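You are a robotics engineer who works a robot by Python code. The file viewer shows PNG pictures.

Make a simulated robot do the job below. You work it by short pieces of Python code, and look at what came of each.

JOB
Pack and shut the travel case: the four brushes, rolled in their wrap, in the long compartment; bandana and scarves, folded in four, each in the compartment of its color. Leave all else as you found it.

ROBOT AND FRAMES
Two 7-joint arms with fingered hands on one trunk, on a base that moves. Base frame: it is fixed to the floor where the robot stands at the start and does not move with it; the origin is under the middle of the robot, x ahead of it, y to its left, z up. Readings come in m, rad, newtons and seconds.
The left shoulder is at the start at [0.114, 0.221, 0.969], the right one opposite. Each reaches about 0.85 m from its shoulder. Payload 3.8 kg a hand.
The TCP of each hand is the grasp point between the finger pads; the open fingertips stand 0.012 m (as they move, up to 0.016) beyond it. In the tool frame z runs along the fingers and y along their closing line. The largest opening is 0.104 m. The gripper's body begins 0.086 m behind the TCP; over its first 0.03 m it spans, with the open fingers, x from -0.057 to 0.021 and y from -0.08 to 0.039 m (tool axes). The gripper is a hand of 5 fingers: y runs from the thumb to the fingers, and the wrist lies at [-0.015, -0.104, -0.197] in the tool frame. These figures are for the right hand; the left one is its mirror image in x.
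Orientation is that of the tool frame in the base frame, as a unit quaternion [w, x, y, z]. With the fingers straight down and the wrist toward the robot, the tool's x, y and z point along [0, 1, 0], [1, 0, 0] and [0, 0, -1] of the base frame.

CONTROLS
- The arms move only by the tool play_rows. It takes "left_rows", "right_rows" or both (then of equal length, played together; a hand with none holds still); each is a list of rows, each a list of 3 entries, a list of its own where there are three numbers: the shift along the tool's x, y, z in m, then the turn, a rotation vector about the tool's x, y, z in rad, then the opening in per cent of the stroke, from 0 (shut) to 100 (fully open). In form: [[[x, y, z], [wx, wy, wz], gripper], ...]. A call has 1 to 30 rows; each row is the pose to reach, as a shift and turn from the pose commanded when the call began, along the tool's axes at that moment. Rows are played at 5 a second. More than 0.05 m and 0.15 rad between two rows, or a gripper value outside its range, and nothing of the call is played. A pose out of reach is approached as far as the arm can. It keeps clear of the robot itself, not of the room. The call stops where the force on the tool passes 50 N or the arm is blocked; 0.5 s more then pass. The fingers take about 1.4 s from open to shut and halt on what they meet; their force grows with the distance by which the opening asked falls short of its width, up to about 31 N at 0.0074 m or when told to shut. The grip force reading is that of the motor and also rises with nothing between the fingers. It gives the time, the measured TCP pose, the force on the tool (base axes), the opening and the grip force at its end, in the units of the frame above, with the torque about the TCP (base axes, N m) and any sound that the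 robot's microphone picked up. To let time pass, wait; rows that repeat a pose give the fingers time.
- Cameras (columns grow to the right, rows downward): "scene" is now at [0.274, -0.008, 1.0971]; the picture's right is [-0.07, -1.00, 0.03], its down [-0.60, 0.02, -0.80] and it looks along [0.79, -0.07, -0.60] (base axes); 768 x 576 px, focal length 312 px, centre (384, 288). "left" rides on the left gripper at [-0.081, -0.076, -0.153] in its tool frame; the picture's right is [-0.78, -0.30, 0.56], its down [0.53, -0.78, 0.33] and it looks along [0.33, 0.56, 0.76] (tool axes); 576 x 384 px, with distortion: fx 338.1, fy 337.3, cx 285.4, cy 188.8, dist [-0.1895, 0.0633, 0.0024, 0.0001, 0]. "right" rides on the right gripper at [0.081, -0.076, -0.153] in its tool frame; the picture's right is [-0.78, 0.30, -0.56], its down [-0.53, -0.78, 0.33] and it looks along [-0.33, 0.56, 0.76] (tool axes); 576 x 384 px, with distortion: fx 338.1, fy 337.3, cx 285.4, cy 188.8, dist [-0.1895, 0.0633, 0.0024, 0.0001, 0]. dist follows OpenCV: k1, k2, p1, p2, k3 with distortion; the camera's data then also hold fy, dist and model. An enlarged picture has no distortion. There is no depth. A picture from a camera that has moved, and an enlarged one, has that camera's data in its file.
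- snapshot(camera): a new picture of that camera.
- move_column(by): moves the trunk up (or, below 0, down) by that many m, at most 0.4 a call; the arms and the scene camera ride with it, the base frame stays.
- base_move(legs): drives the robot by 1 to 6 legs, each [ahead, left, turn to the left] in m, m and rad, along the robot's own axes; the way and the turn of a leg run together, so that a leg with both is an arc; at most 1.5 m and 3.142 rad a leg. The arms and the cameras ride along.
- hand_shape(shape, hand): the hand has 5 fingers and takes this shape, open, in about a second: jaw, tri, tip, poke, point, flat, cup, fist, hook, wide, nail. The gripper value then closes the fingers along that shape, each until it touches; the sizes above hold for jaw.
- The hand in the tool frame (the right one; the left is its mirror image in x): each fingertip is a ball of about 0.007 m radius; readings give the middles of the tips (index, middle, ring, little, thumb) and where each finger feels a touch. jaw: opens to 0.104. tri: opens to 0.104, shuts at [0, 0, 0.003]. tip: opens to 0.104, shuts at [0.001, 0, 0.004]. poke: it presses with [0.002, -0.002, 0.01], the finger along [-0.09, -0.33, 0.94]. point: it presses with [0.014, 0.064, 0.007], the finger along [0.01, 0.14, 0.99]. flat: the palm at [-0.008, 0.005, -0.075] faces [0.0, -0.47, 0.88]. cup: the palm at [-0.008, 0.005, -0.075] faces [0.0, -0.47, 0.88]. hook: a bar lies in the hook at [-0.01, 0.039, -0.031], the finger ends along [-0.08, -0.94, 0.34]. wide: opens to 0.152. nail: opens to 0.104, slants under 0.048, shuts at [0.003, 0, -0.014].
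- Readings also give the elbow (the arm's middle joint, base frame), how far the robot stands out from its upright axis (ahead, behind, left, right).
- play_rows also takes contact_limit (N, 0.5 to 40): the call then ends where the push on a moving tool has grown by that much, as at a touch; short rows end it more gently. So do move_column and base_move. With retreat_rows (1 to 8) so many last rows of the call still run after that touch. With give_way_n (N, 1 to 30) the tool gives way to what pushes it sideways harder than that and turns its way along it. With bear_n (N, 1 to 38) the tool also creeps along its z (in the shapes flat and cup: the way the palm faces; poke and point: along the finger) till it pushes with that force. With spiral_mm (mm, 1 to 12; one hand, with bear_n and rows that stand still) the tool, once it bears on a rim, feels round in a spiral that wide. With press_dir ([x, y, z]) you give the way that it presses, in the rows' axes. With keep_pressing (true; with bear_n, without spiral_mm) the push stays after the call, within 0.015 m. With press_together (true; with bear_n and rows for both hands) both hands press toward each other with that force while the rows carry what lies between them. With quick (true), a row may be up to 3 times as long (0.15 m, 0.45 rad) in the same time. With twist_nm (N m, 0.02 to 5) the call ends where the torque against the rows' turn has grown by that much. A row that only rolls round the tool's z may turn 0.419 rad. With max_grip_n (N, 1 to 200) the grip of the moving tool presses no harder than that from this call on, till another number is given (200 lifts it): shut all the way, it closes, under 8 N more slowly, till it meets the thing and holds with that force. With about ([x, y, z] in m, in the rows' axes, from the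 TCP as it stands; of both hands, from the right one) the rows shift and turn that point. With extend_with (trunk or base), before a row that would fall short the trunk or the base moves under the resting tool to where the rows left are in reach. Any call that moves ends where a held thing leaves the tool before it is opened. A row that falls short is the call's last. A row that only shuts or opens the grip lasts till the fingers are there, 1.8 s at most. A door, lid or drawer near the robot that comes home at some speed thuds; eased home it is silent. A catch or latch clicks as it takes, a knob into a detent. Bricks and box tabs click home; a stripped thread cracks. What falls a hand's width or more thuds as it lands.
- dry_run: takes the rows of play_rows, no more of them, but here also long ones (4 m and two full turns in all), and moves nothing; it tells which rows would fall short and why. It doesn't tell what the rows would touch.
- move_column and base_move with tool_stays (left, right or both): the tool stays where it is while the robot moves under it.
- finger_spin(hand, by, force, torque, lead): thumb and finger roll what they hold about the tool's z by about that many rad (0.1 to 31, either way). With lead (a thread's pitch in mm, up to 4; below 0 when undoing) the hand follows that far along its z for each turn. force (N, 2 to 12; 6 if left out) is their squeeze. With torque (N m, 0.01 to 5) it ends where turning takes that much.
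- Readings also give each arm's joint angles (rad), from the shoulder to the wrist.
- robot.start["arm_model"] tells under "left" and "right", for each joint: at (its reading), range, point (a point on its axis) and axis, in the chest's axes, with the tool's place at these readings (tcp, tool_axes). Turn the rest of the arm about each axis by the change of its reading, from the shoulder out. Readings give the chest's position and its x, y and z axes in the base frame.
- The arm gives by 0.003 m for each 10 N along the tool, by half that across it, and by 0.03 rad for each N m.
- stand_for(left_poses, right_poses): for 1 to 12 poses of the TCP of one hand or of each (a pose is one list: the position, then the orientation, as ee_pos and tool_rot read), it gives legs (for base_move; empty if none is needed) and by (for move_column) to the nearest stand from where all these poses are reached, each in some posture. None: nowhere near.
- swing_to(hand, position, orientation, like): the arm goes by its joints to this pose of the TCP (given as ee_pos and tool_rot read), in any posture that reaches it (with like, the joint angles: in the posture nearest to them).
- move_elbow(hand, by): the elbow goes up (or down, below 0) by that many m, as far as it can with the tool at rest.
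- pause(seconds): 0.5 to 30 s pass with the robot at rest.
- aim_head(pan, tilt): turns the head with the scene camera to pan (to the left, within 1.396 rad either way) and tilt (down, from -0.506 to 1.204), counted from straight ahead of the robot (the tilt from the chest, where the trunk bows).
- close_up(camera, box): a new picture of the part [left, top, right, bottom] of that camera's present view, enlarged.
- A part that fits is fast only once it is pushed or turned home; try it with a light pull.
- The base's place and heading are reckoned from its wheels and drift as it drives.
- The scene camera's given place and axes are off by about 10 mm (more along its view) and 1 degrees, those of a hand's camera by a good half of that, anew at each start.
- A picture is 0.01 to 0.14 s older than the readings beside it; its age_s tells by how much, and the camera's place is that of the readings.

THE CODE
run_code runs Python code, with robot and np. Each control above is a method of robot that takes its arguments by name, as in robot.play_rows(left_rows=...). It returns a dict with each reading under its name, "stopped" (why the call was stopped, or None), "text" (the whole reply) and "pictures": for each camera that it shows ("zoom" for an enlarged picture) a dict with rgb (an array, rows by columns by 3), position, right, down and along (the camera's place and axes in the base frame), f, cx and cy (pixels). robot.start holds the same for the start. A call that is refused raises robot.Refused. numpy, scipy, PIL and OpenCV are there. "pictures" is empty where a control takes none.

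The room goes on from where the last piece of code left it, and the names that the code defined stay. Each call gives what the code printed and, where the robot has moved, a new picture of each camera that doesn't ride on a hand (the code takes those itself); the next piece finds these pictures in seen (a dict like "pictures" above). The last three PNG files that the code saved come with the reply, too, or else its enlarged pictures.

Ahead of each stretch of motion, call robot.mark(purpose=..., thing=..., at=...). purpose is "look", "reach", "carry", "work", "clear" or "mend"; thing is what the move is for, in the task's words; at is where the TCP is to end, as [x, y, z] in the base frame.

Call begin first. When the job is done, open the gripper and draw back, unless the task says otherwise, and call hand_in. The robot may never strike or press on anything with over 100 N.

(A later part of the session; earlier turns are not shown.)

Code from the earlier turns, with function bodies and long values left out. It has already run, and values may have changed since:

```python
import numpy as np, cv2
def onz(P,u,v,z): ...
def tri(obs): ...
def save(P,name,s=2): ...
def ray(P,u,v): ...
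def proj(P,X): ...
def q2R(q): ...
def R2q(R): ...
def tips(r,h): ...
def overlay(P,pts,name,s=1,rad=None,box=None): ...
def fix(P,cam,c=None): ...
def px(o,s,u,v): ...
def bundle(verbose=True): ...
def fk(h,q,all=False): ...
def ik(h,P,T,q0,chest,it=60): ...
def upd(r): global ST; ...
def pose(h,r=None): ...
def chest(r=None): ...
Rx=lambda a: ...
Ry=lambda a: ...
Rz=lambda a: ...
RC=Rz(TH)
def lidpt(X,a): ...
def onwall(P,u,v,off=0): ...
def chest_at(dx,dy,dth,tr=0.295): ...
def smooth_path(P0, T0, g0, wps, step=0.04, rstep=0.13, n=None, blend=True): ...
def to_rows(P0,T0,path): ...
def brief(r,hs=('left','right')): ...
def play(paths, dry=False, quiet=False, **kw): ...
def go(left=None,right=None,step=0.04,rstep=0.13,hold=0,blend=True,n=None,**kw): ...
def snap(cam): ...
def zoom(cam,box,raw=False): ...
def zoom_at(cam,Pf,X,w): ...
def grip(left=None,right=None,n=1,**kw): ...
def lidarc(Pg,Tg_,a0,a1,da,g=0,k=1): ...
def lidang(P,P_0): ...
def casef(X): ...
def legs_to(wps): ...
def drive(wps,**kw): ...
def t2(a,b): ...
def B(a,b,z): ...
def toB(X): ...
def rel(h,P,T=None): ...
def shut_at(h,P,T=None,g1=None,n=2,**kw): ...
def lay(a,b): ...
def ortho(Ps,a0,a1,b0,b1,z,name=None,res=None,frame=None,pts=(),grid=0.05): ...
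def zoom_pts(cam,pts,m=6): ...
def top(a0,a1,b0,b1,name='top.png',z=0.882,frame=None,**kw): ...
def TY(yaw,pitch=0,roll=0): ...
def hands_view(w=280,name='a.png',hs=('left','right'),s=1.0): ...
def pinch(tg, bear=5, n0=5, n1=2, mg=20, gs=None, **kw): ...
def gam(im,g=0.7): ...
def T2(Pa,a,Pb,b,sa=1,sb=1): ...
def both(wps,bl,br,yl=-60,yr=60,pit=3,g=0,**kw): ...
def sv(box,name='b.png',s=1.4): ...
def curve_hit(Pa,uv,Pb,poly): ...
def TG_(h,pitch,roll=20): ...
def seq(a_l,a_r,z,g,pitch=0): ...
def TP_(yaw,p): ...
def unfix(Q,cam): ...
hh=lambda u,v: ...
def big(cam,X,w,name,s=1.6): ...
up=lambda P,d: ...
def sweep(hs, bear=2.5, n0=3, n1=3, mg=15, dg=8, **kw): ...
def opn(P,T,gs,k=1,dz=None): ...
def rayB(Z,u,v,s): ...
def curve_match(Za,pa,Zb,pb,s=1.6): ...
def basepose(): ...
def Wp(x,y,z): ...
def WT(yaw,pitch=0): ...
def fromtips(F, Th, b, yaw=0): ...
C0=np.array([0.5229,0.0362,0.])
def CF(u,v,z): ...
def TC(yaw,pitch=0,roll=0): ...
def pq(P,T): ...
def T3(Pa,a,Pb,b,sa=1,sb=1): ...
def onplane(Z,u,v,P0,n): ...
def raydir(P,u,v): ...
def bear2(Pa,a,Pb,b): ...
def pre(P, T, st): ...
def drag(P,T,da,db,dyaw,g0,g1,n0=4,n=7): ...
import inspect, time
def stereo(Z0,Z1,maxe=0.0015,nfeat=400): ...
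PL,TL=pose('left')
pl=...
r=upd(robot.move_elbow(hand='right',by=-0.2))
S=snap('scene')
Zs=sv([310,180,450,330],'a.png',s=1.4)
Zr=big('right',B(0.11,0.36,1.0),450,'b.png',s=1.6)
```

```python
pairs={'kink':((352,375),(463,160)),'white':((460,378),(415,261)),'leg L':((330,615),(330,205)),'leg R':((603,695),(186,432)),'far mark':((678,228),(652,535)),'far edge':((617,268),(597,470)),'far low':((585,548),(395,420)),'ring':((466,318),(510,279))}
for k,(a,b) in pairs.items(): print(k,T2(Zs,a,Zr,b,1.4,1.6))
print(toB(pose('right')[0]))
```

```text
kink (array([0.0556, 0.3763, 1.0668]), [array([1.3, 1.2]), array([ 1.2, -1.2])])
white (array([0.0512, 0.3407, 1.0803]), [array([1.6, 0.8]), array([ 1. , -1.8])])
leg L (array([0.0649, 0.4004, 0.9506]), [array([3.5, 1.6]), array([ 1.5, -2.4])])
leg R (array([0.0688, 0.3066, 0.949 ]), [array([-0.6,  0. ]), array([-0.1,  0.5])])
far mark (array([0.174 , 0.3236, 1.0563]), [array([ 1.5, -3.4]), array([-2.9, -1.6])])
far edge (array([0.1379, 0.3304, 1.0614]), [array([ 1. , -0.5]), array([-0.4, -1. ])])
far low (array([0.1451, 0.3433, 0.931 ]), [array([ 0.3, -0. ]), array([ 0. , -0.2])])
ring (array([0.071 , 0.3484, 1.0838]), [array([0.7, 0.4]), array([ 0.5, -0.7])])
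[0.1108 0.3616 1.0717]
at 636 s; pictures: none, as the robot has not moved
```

```python
Rrel=TY(90,0).T@TY(90,15)
lay=[(0.43,0.98,22),(0.42,0.90,24),(0.37,0.86,26),(0.31,0.825,28),(0.26,0.808,28),(0.215,0.795,28)]
for st in [(0.24,0.28,3),(0.2,0.28,3),(0.2,0.2,-5),(0.22,0.25,-10)]:
    q=np.array([0.6,0.5,-0.6,1.7,0.5,-1.0,0.3]);print(st)
    for u,z,p in lay:
        q,e,el=ik('right',CF(u,-0.197,z),TC(0,p)@Rrel,q,chest_at(*st));print('  ',np.round(q,2),round(e,4),np.round(el,2))
print(robot.stand_for(right_poses=[pq(CF(u,-0.197,z),TC(0,p)@Rrel) for u,z,p in lay])['text'])
```

```text
(0.24, 0.28, 3)
   [ 0.84  0.71 -0.42  1.18  0.5  -0.76  0.08] 0.0 [ 0.47 -0.11  1.07]
   [ 0.7   0.67 -0.42  1.12  0.41 -0.55  0.15] 0.0 [ 0.45 -0.1   1.05]
   [ 0.44  0.72 -0.32  1.3   0.27 -0.47  0.3 ] 0.0 [ 0.4  -0.12  1.02]
   [ 0.15  0.73 -0.16  1.47  0.11 -0.39  0.44] 0.0 [ 0.34 -0.13  1.  ]
   [-0.07  0.72 -0.04  1.6   0.04 -0.36  0.49] 0.0001 [ 0.29 -0.13  1.  ]
   [-0.25  0.68  0.07  1.7  -0.02 -0.31  0.51] 0.0001 [ 0.25 -0.13  1.  ]
(0.2, 0.28, 3)
   [ 1.02  0.59 -0.47  0.88  0.52 -0.67 -0.05] 0.0 [ 0.47 -0.08  1.1 ]
   [ 0.9   0.56 -0.47  0.81  0.48 -0.46 -0.01] 0.0 [ 0.46 -0.07  1.07]
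   [ 0.63  0.64 -0.38  1.08  0.34 -0.42  0.18] 0.0 [ 0.4  -0.1   1.03]
   [ 0.33  0.68 -0.24  1.29  0.18 -0.36  0.33] 0.0 [ 0.34 -0.11  1.  ]
   [ 0.11  0.69 -0.12  1.45  0.11 -0.35  0.39] 0.0001 [ 0.29 -0.12  0.99]
   [-0.08  0.68 -0.01  1.57  0.06 -0.32  0.42] 0.0001 [ 0.25 -0.12  0.99]
(0.2, 0.2, -5)
   [ 1.15  0.28 -0.61  0.75  0.32 -0.66  0.11] 0.0 [ 0.47 -0.11  1.11]
   [ 1.04  0.26 -0.61  0.67  0.22 -0.46  0.2 ] 0.0 [ 0.46 -0.1   1.08]
   [ 0.78  0.38 -0.56  1.01  0.06 -0.48  0.37] 0.0 [ 0.4  -0.13  1.03]
   [ 0.51  0.46 -0.47  1.26 -0.09 -0.46  0.5 ] 0.0 [ 0.34 -0.15  0.99]
   [ 0.33  0.52 -0.41  1.45 -0.15 -0.47  0.55] 0.0001 [ 0.29 -0.16  0.98]
   [ 0.16  0.56 -0.34  1.58 -0.21 -0.47  0.6 ] 0.0001 [ 0.25 -0.17  0.97]
(0.22, 0.25, -10)
   [ 1.2   0.25 -0.62  0.65  0.47 -0.6  -0.06] 0.0001 [ 0.47 -0.07  1.12]
   [ 1.1   0.22 -0.64  0.55  0.44 -0.38 -0.04] 0.0001 [ 0.46 -0.06  1.09]
   [ 0.82  0.37 -0.58  0.93  0.25 -0.41  0.17] 0.0 [ 0.4  -0.1   1.03]
   [ 0.56  0.46 -0.49  1.2   0.11 -0.39  0.29] 0.0 [ 0.34 -0.11  1.  ]
   [ 0.37  0.52 -0.41  1.38  0.05 -0.39  0.34] 0.0001 [ 0.29 -0.12  0.98]
   [ 0.2   0.57 -0.34  1.52  0.01 -0.37  0.38] 0.0001 [ 0.24 -0.13  0.97]
legs: [[0.0, -0.3, 0.0]]
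by: -0.1
at 636 s; pictures: scene
```

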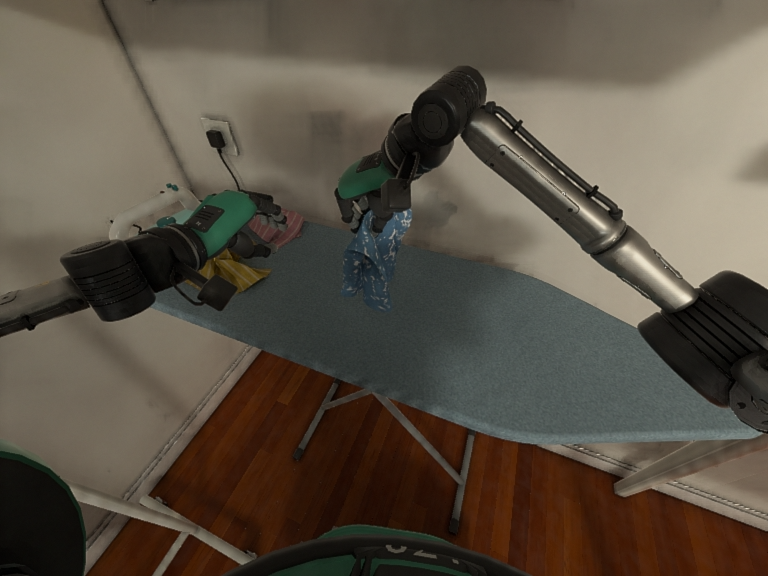

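```python
robot.mark(purpose='look',thing='shelf',at=[float(v) for v in pose('right')[0]])
r=upd(robot.aim_head(pan=-0.3,tilt=0.3))
S=snap('scene');save(S,'s.png',1.5)
save(robot.start['pictures']['scene'],'a.png',1.0)
```

```text
at 638 s; pictures: scene, s.png, a.png
```

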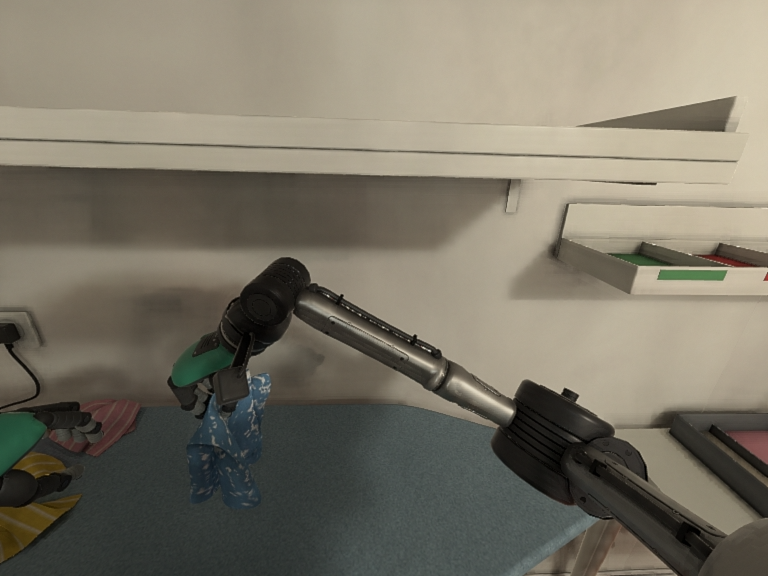

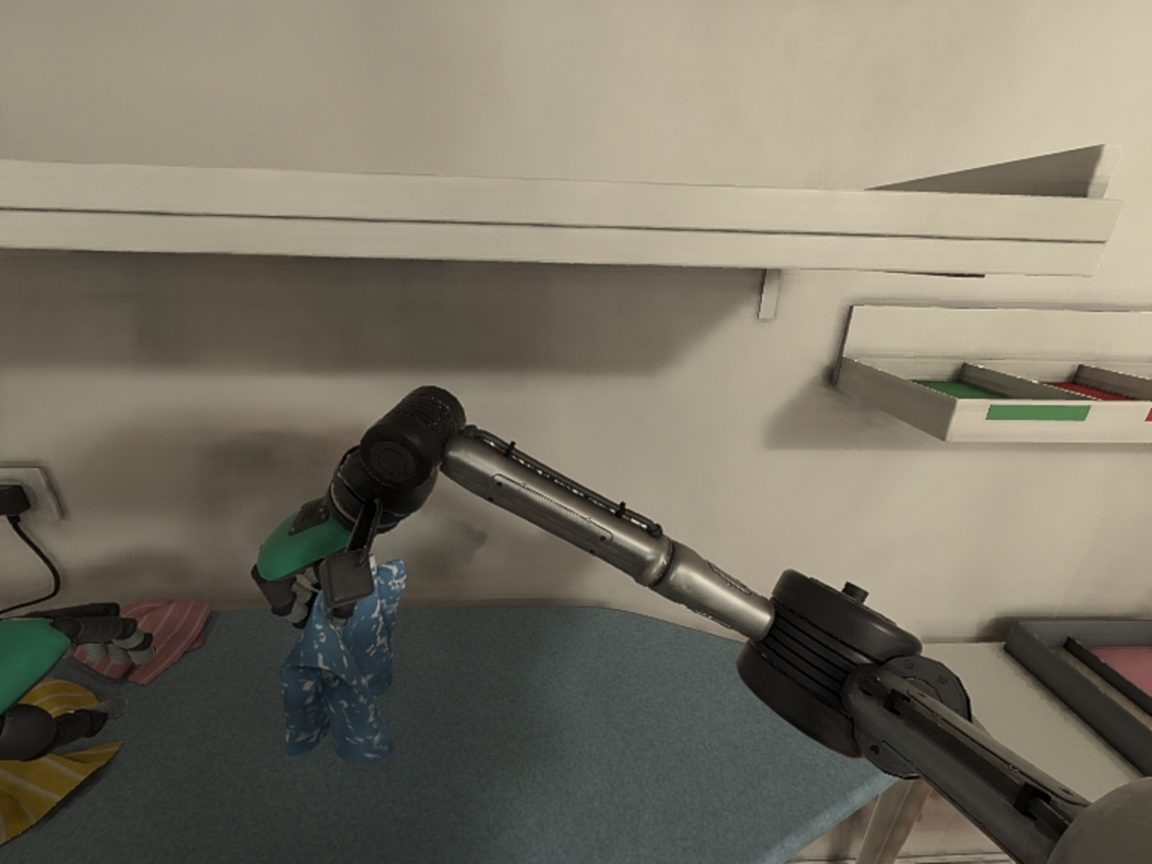

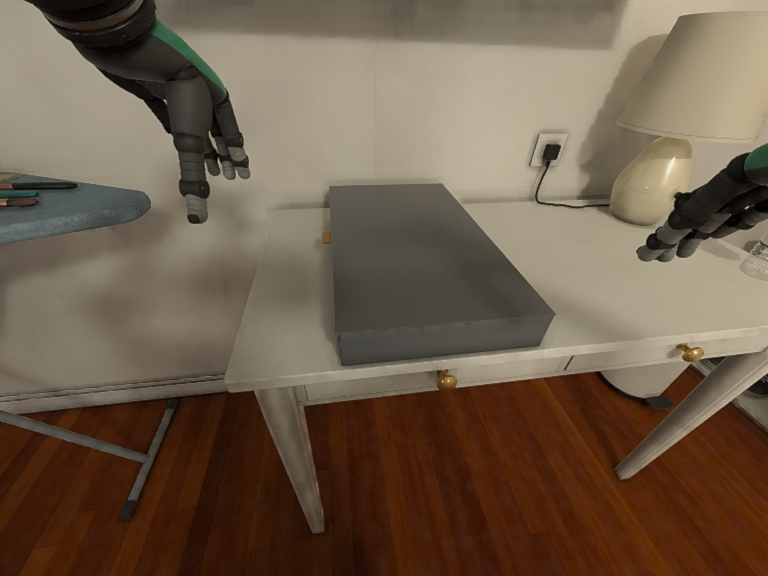

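```python
robot.mark(purpose='carry',thing='bandana',at=[float(v) for v in CF(0.43,-0.197,0.98)])
r=upd(robot.aim_head(pan=-0.45,tilt=0.72))
r=drive([(0.17,0.55,8),(0.2,0.25,-5)]);brief(r)
S=snap('scene');save(S,'s.png',1.5)
```

```text
base [0.202, 0.2461, -0.11] None t 643.2
t 643.2 stopped: None 
  left [0.706, 0.4321, 1.0594] F [-0.3, 1.2, 0.2] w 0.0225 gf 0.1 q [-0.628, 1.414, 0.454, 2.407, 0.063, -0.503, 1.311] el [0.2868, 0.752, 1.1764] []
  right [0.7078, 0.28, 1.0705] F [0.4, 0.4, 0.2] w 0.0071 gf 14.5 q [1.239, 0.248, -0.976, 1.658, 1.037, -1.377, -0.223] el [0.473, -0.0569, 1.1235] []
at 644 s; pictures: scene, s.png
```

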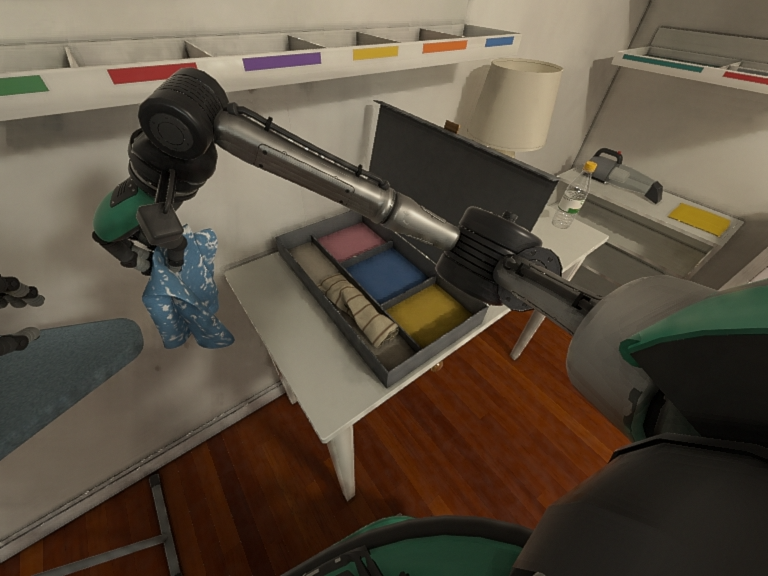

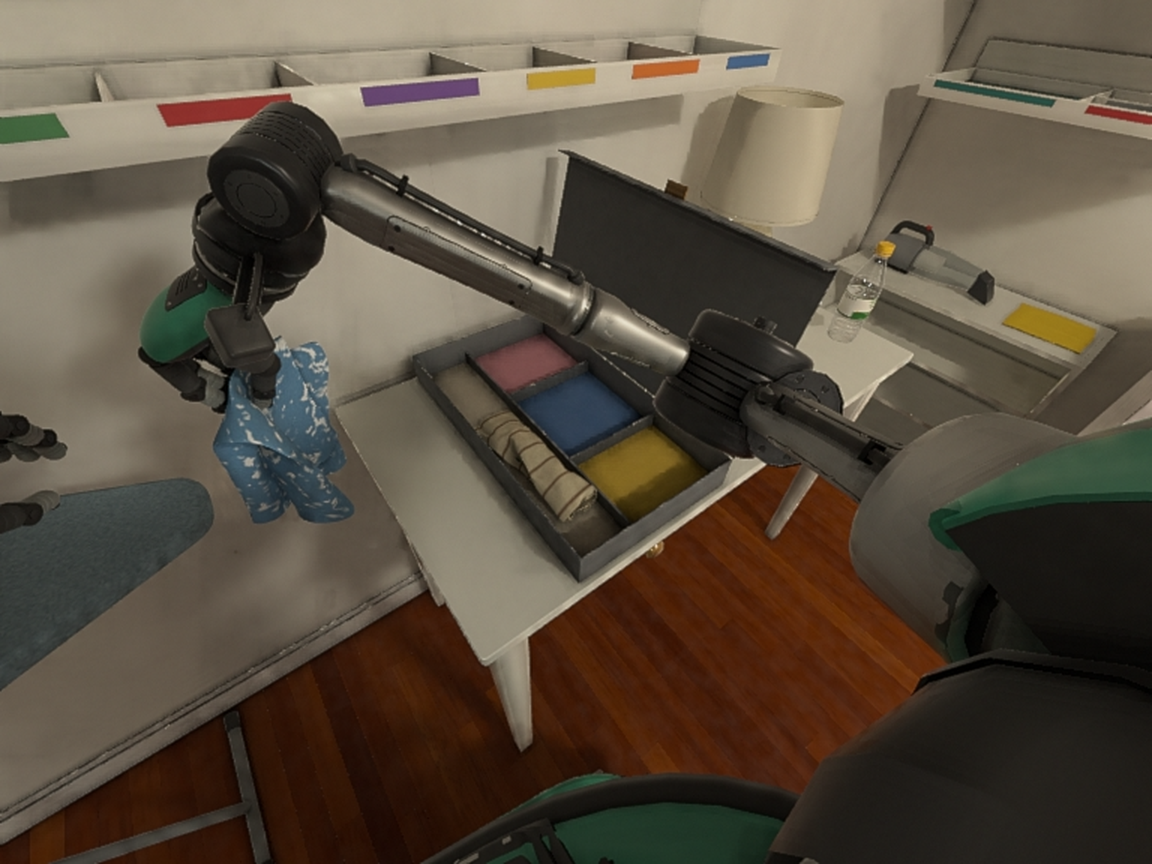

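```python
Z=sv([260,190,500,400],'a.png',s=1.4)
top(-0.05,0.58,-0.36,0.05,name='top.png',z=0.79,frame=CF)
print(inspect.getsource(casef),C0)
```

```text
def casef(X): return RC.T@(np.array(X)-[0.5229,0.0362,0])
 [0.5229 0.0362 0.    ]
at 646 s; pictures: a.png, top.png
```

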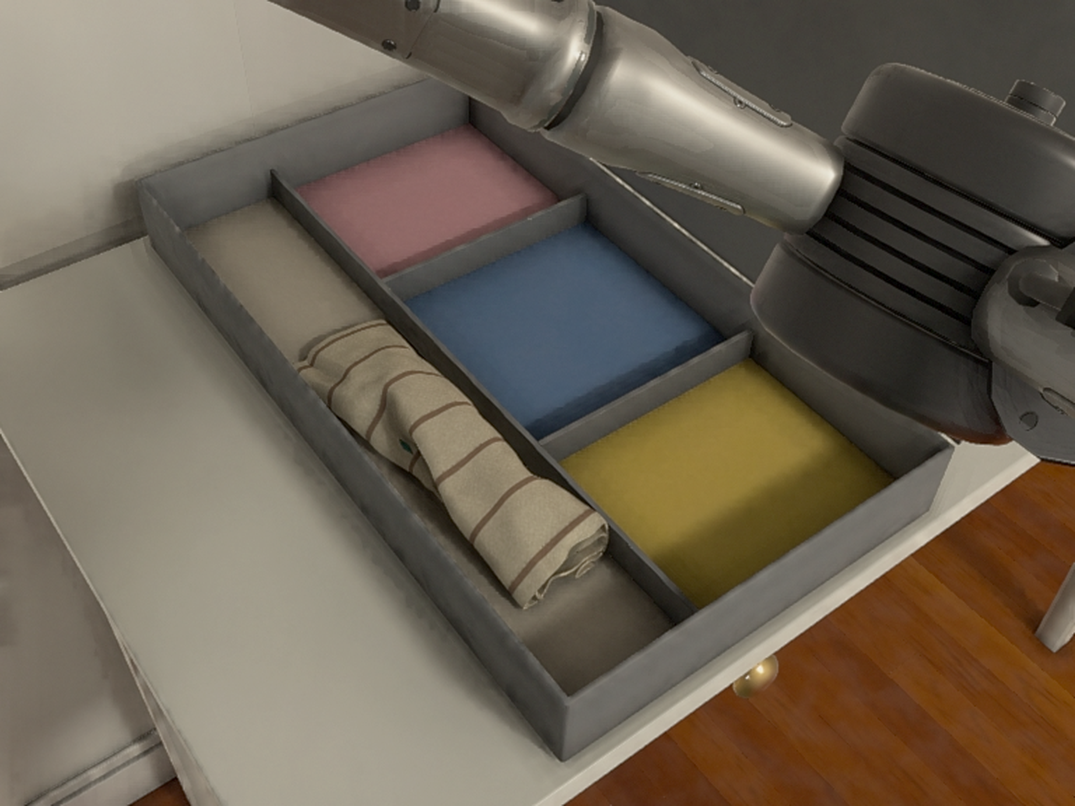

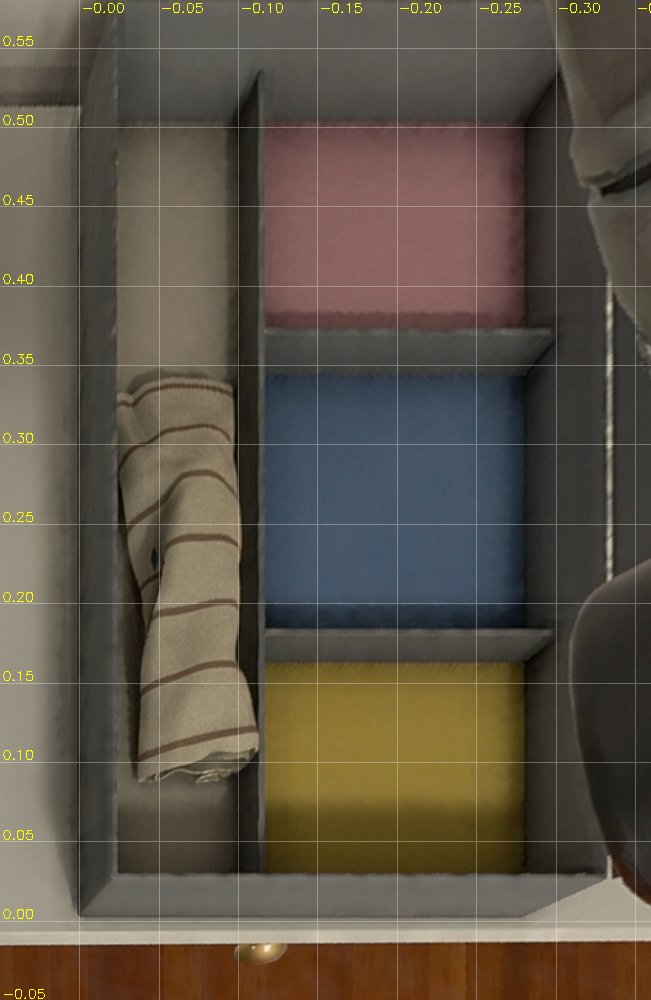

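```python
robot.mark(purpose='carry',thing='bandana',at=[float(v) for v in CF(0.23,-0.2,0.795)])
Rr=[(CF(0.31,0.03,1.02),TC(32,14)@Rrel,0),(CF(0.42,-0.19,0.985),TC(0,22)@Rrel,0),(CF(0.425,-0.2,0.935),TC(0,23)@Rrel,0)]
r=go(right=Rr,step=0.03,rstep=0.1,dry=True)
if 'every row' in r['text']:
    r=go(right=Rr,step=0.03,rstep=0.1,max_grip_n=15)
    Zs=sv([260,140,500,350],'a.png',s=1.4)
    Zr=big('right',CF(0.42,-0.2,0.86),450,'b.png',s=1.6)
```

```text
every row is in reach
right fingertips at the last pose, as now bent (base frame): [[0.976, -0.12, 0.934], [0.973, -0.138, 0.938], [0.969, -0.154, 0.943], [0.964, -0.166, 0.958], [0.96, -0.126, 0.931]]
t 650.5 stopped: None 
  right [0.9639, -0.1244, 0.9329] F [0.1, 1.0, 0.0] w 0.0069 gf 14.8 q [1.187, 0.304, -0.749, 0.539, 0.553, -0.438, -0.005] el [0.4633, -0.0734, 1.1125] []
  NOTE: right joints allow a turn about the tool's z of: [0.0, 0.0]
at 651 s; pictures: scene, a.png, b.png
```

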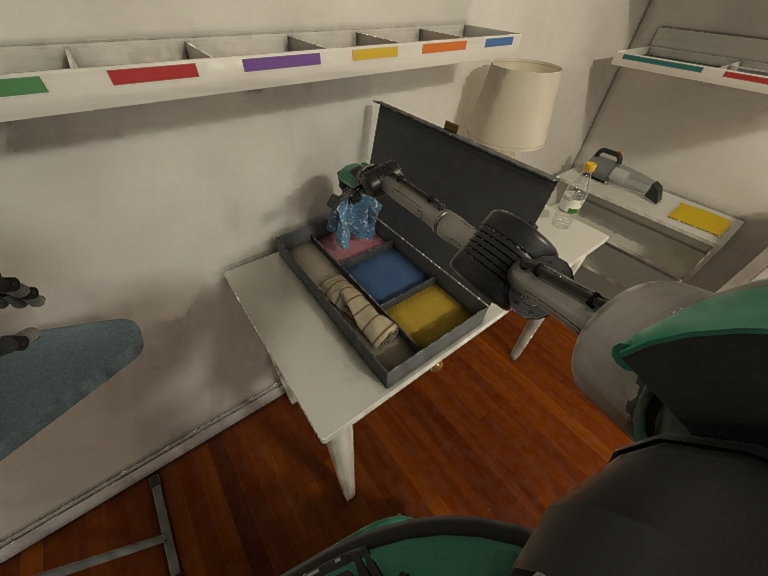

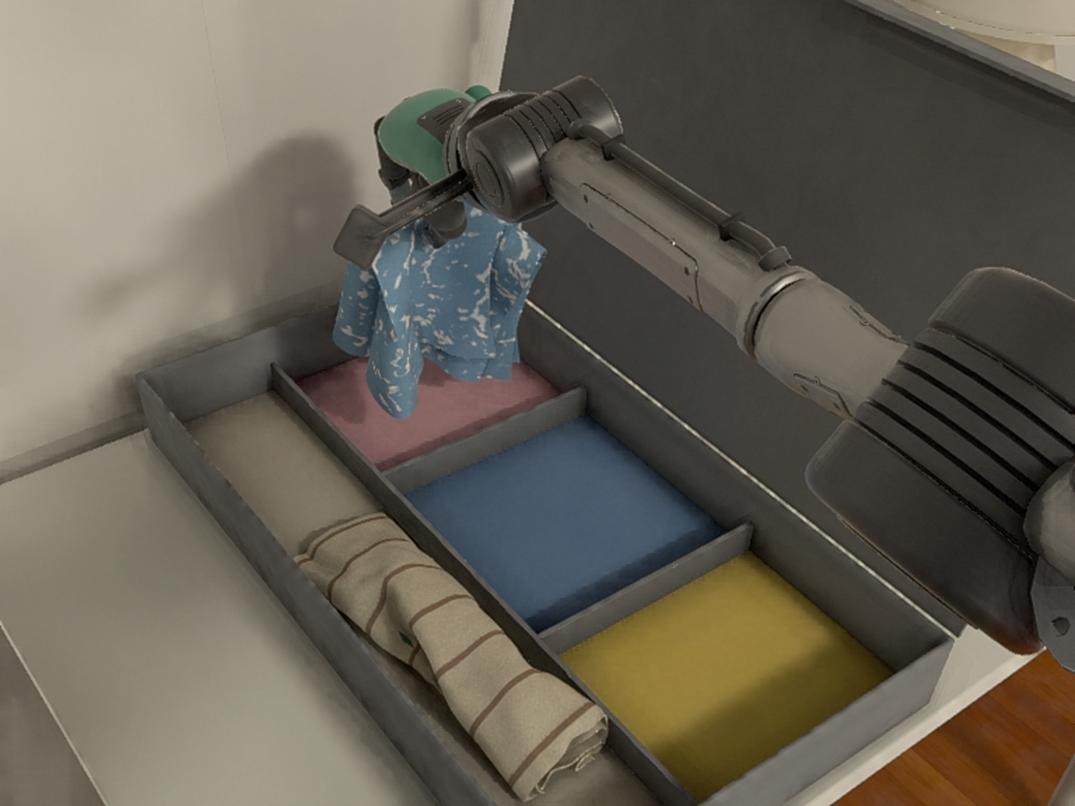

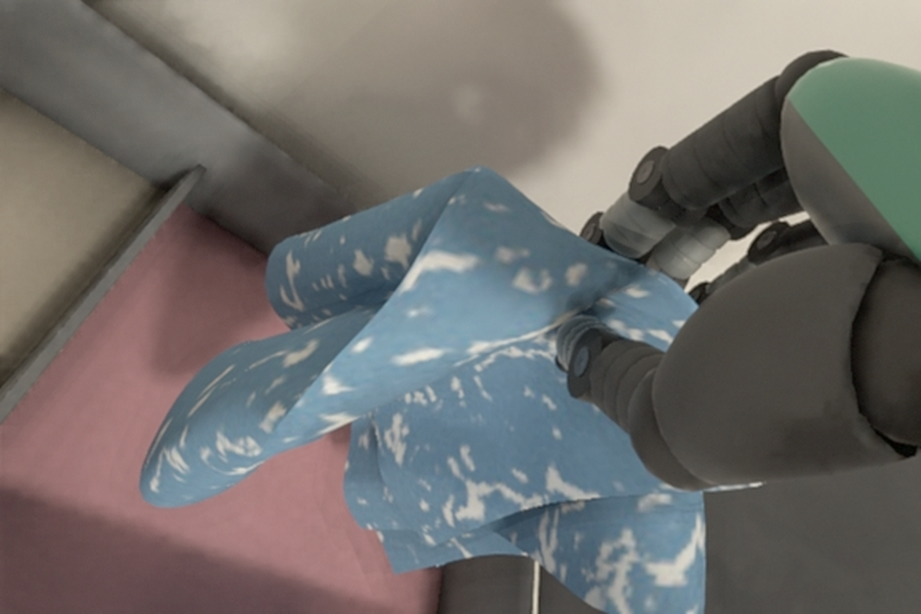

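```python
lay=[(0.44,0.895,25),(0.385,0.865,26),(0.33,0.835,28),(0.29,0.82,28)]
Rr=[(CF(u,-0.2,z),TC(0,p)@Rrel,0) for u,z,p in lay]
r=go(right=Rr,step=0.015,rstep=0.1,dry=True)
if 'every row' in r['text']:
    r=go(right=Rr,step=0.015,rstep=0.1,max_grip_n=15)
    Zs=sv([290,190,470,330],'a.png',s=1.4)
    Zr=big('right',CF(0.33,-0.2,0.8),450,'b.png',s=1.6)
```

```text
right hand would fall short: row 3, 4 (row 3: the arm is stretched; short by 0.012 m and 0.017 rad; another posture of the arm reaches the last pose; with extend_with the robot looks for a place from which the rows are in reach)
right fingertips at the last pose, as now bent (base frame): [[0.841, -0.133, 0.822], [0.838, -0.15, 0.826], [0.834, -0.167, 0.83], [0.827, -0.178, 0.845], [0.825, -0.139, 0.819]]
at 651 s; pictures: scene
```

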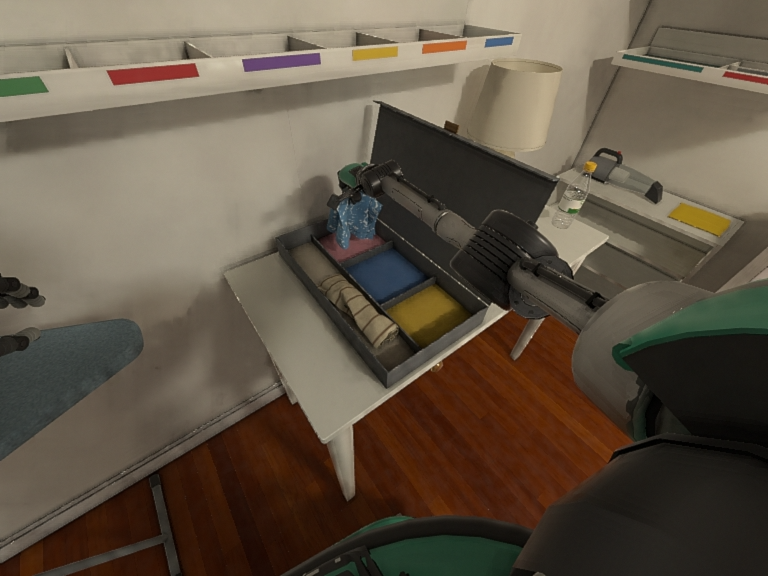

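```python
lay=[(0.427,0.893,28),(0.385,0.865,28),(0.33,0.835,28),(0.29,0.82,28)]
Rr=[(CF(u,-0.2,z),TC(0,p)@Rrel,0) for u,z,p in lay]
r=go(right=Rr,step=0.015,rstep=0.1,dry=True)
if 'every row' in r['text']:
    r=go(right=Rr,step=0.015,rstep=0.1,max_grip_n=15)
    Zs=sv([290,190,470,330],'a.png',s=1.4)
    Zr=big('right',CF(0.33,-0.2,0.8),450,'b.png',s=1.6)
```

```text
every row is in reach
right fingertips at the last pose, as now bent (base frame): [[0.841, -0.133, 0.822], [0.838, -0.15, 0.826], [0.834, -0.167, 0.83], [0.827, -0.178, 0.845], [0.825, -0.139, 0.819]]
t 654.5 stopped: None 
  right [0.8301, -0.1391, 0.8209] F [0.6, -0.4, -0.4] w 0.0069 gf 15.0 q [0.492, 0.555, -0.466, 1.271, 0.058, -0.405, 0.414] el [0.3222, -0.1329, 0.9991] []
  NOTE: right joints allow a turn about the tool's z of: [2.094, -0.349]
at 655 s; pictures: scene, a.png, b.png
```

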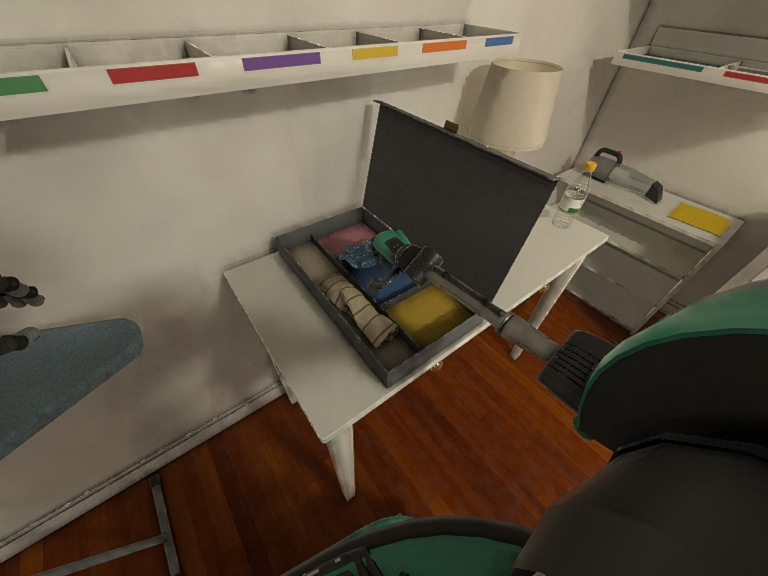

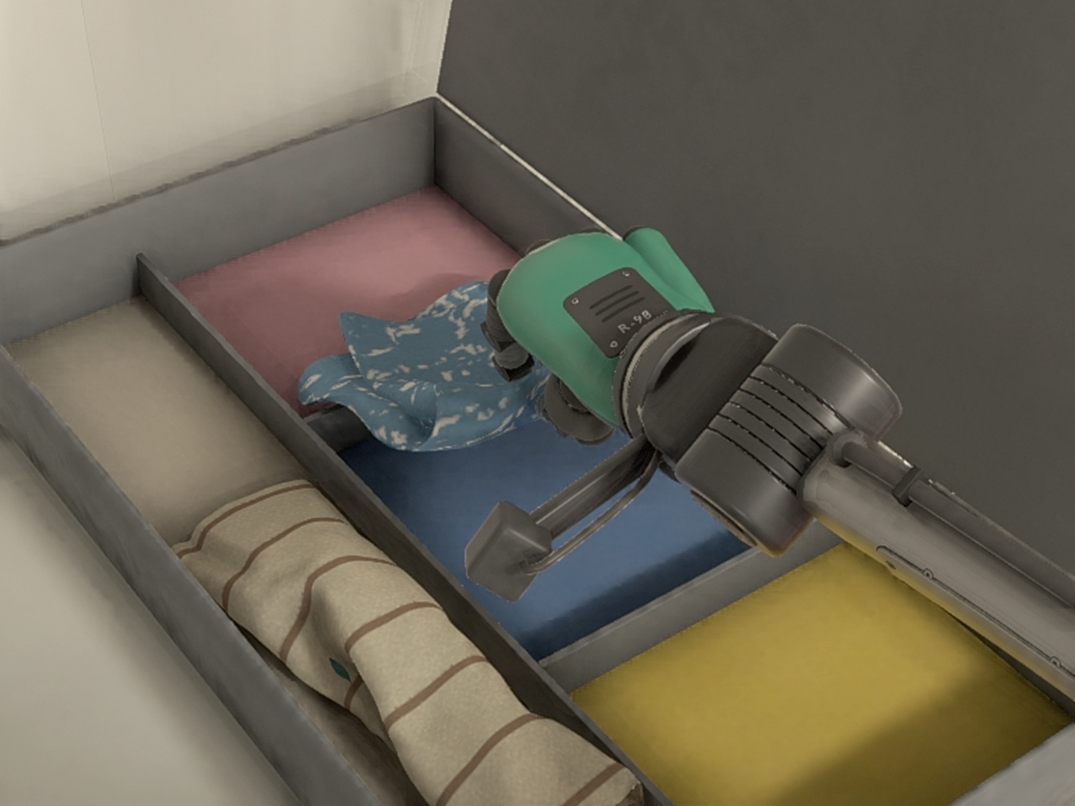

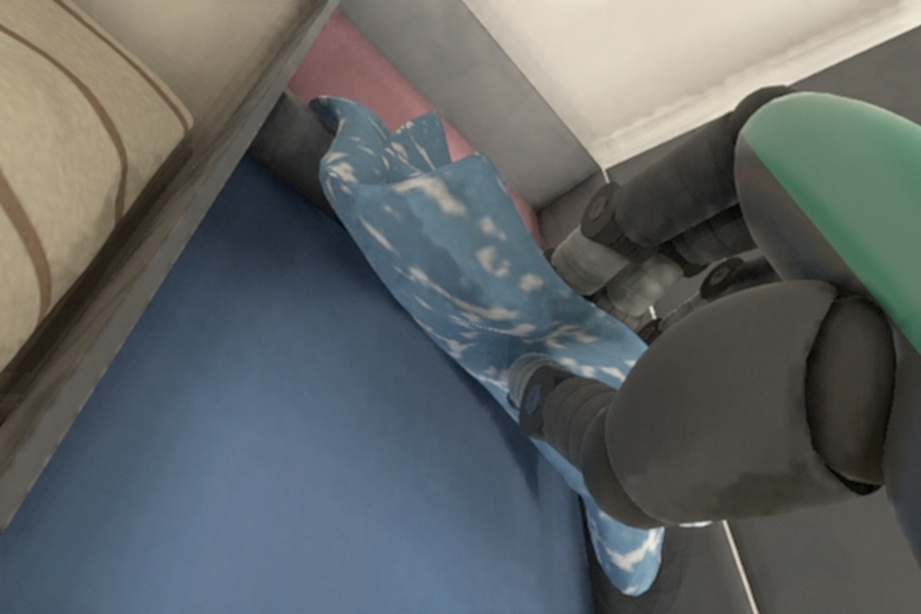

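```python
def TCs(Pa,a,Pb,b,sa=1,sb=1):
    X,e=tri([(Pa,a[0]/sa,a[1]/sa),(Pb,b[0]/sb,b[1]/sb)]);return np.round(casef(X),3),e
pairs={'kink':((436,418),(482,155)),'leg':((302,398),(312,103)),'pt':((343,312),(435,113)),'left':((385,445),(335,175))}
for k,(a,b) in pairs.items(): print(k,TCs(Zs,a,Zr,b,1.4,1.6))
for z in (0.80,0.81,0.82,0.83): print(z,np.round(casef(onz(Zr,640/1.6,590/1.6,z)),3),np.round(casef(onz(Zs,480/1.4,283/1.4,z)),3))
Pf=snap('right');save(Pf,'a.png',1.8)
Zl=big('left',CF(0.3,-0.2,0.8),120,'b.png',s=1.6)
```

```text
kink (array([ 0.273, -0.132,  0.857]), [array([ 6.2, -3. ]), array([-12.5,  -8.2])])
leg (array([ 0.396, -0.13 ,  0.781]), [array([ 0.1, -0.2]), array([-0.3, -0. ])])
pt (array([ 0.415, -0.167,  0.806]), [array([ 0.5, -0.4]), array([-0.6, -0.3])])
left (array([ 0.323, -0.133,  0.805]), [array([ 2.5, -3.5]), array([-6.9, -0.9])])
0.8 [ 0.259 -0.275  0.8  ] [ 0.402 -0.241  0.8  ]
0.81 [ 0.25  -0.256  0.81 ] [ 0.391 -0.233  0.81 ]
0.82 [ 0.241 -0.236  0.82 ] [ 0.38  -0.225  0.82 ]
0.83 [ 0.232 -0.216  0.83 ] [ 0.369 -0.218  0.83 ]
at 655 s; pictures: a.png, b.png
```

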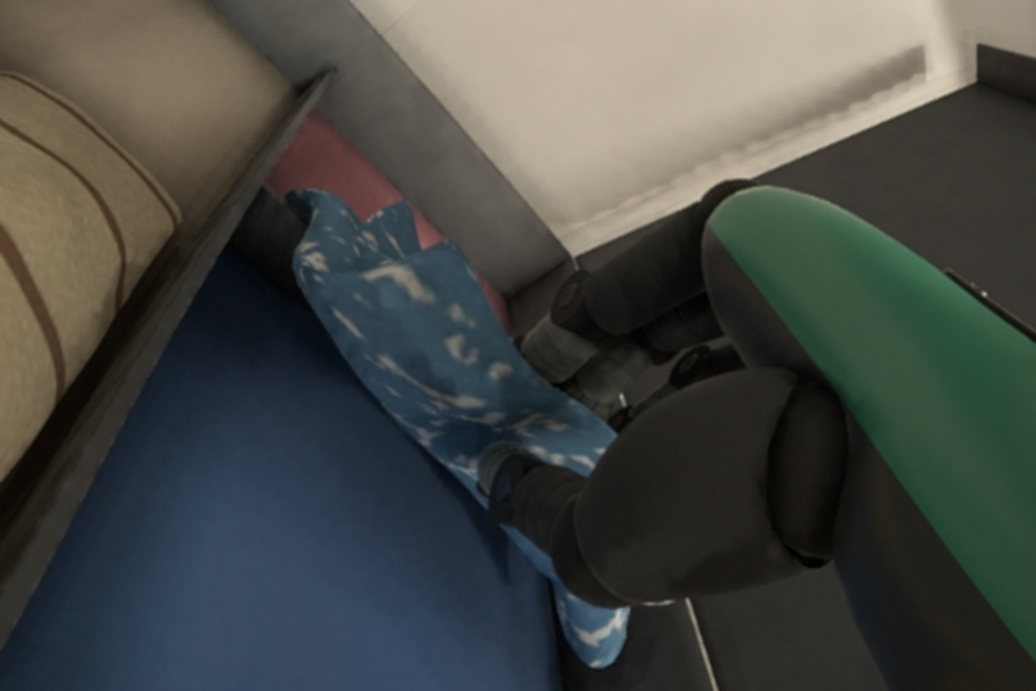

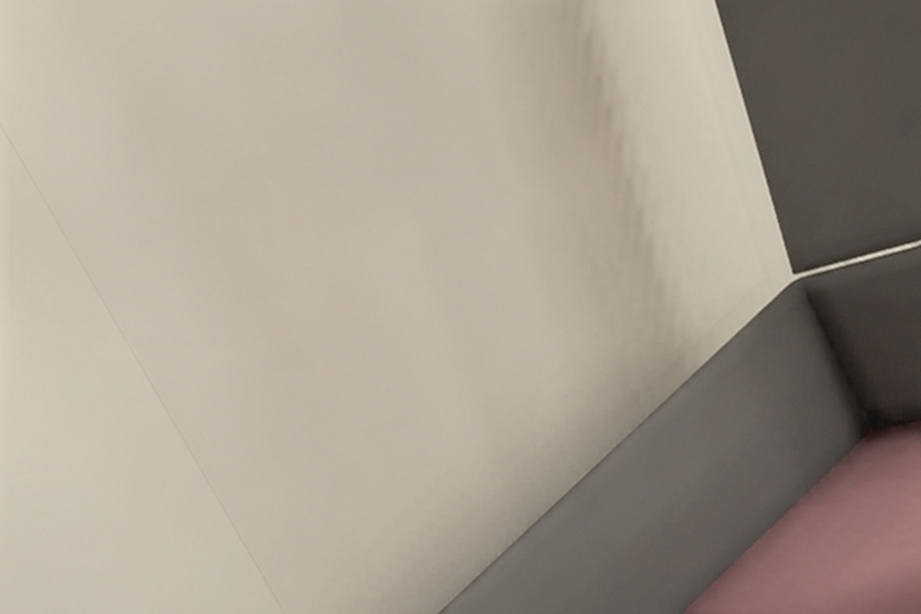

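```python
Rr=[(CF(0.25,-0.203,0.805),TC(8,24)@Rrel,0),(CF(0.224,-0.204,0.795),TC(12,20)@Rrel,0)]
r=go(right=Rr,step=0.012,rstep=0.1,max_grip_n=15,contact_limit=4)
Zs=sv([290,190,470,330],'a.png',s=1.4)
Pf=snap('right');save(Pf,'b.png',1.8)
```

```text
t 658.0 stopped: None 
  right [0.7643, -0.1487, 0.7949] F [-0.5, -0.7, -0.6] w 0.0069 gf 15.2 q [0.45, 0.855, -0.689, 1.433, 0.356, -0.349, 0.284] el [0.2814, -0.1942, 1.04] []
  NOTE: right joints allow a turn about the tool's z of: [3.491, -0.175]
at 658 s; pictures: scene, a.png, b.png
```

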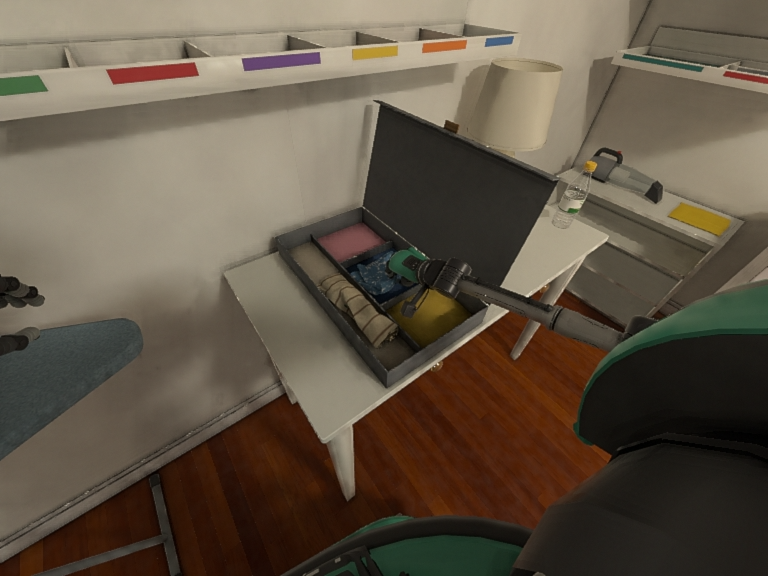

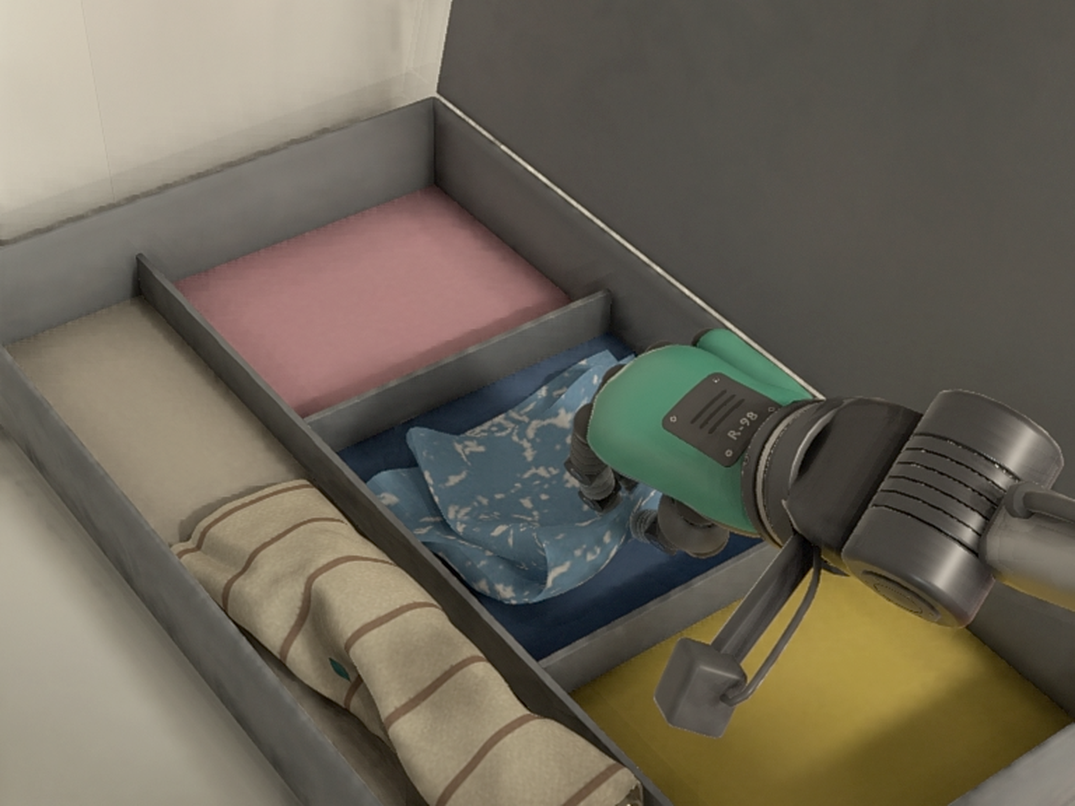

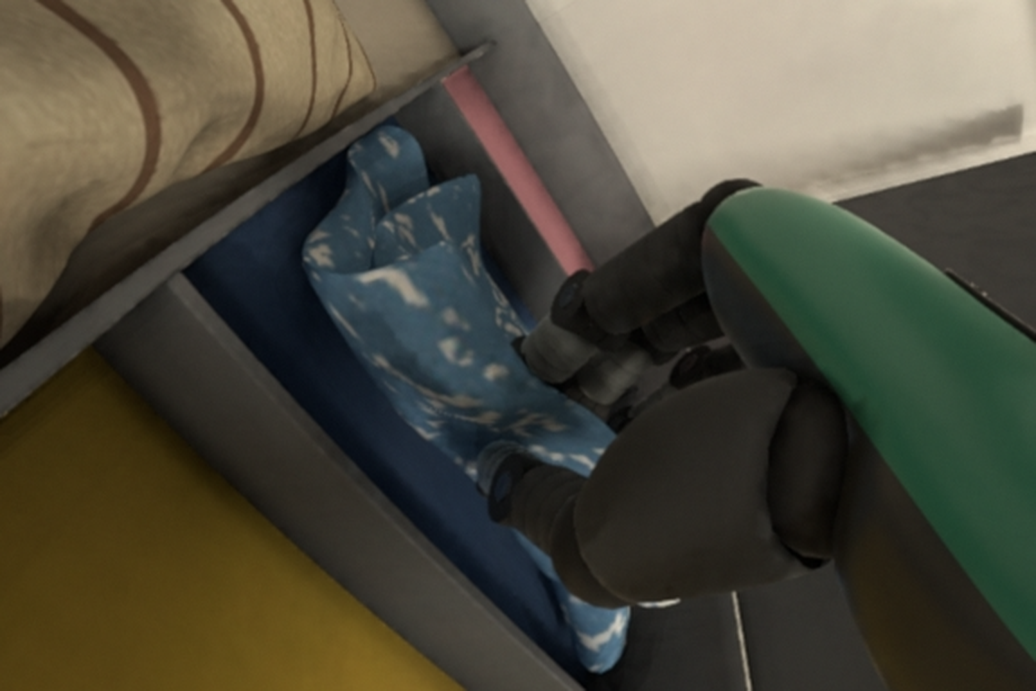

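```python
P,T=pose('right')
robot.mark(purpose='clear',thing='bandana',at=[float(v) for v in CF(0.16,-0.16,0.93)])
path=[(P,T,10),(P,T,20),(P,T,24)]+smooth_path(P,T,24,[(CF(0.222,-0.204,0.812),T,26),(CF(0.198,-0.204,0.824),T,26),(CF(0.17,-0.19,0.87),TC(8,20)@Rrel,30),(CF(0.16,-0.16,0.93),TC(0,15),34)],0.015,0.1)
r=play({'right':path})
Zs=sv([300,210,460,330],'a.png',s=1.4)
Zr=big('right',CF(0.277,-0.208,0.78),300,'b.png',s=1.8)
```

```text
t 662.3 stopped: None 
  right [0.6968, -0.1071, 0.9317] F [0.1, -0.8, -0.2] w 0.0324 gf 0.0 q [0.326, 1.166, -0.438, 1.967, 0.754, -0.742, 0.506] el [0.2368, -0.2457, 1.1028] []
  NOTE: right joints allow a turn about the tool's z of: [1.745, -3.316]
at 662 s; pictures: scene, a.png, b.png
```

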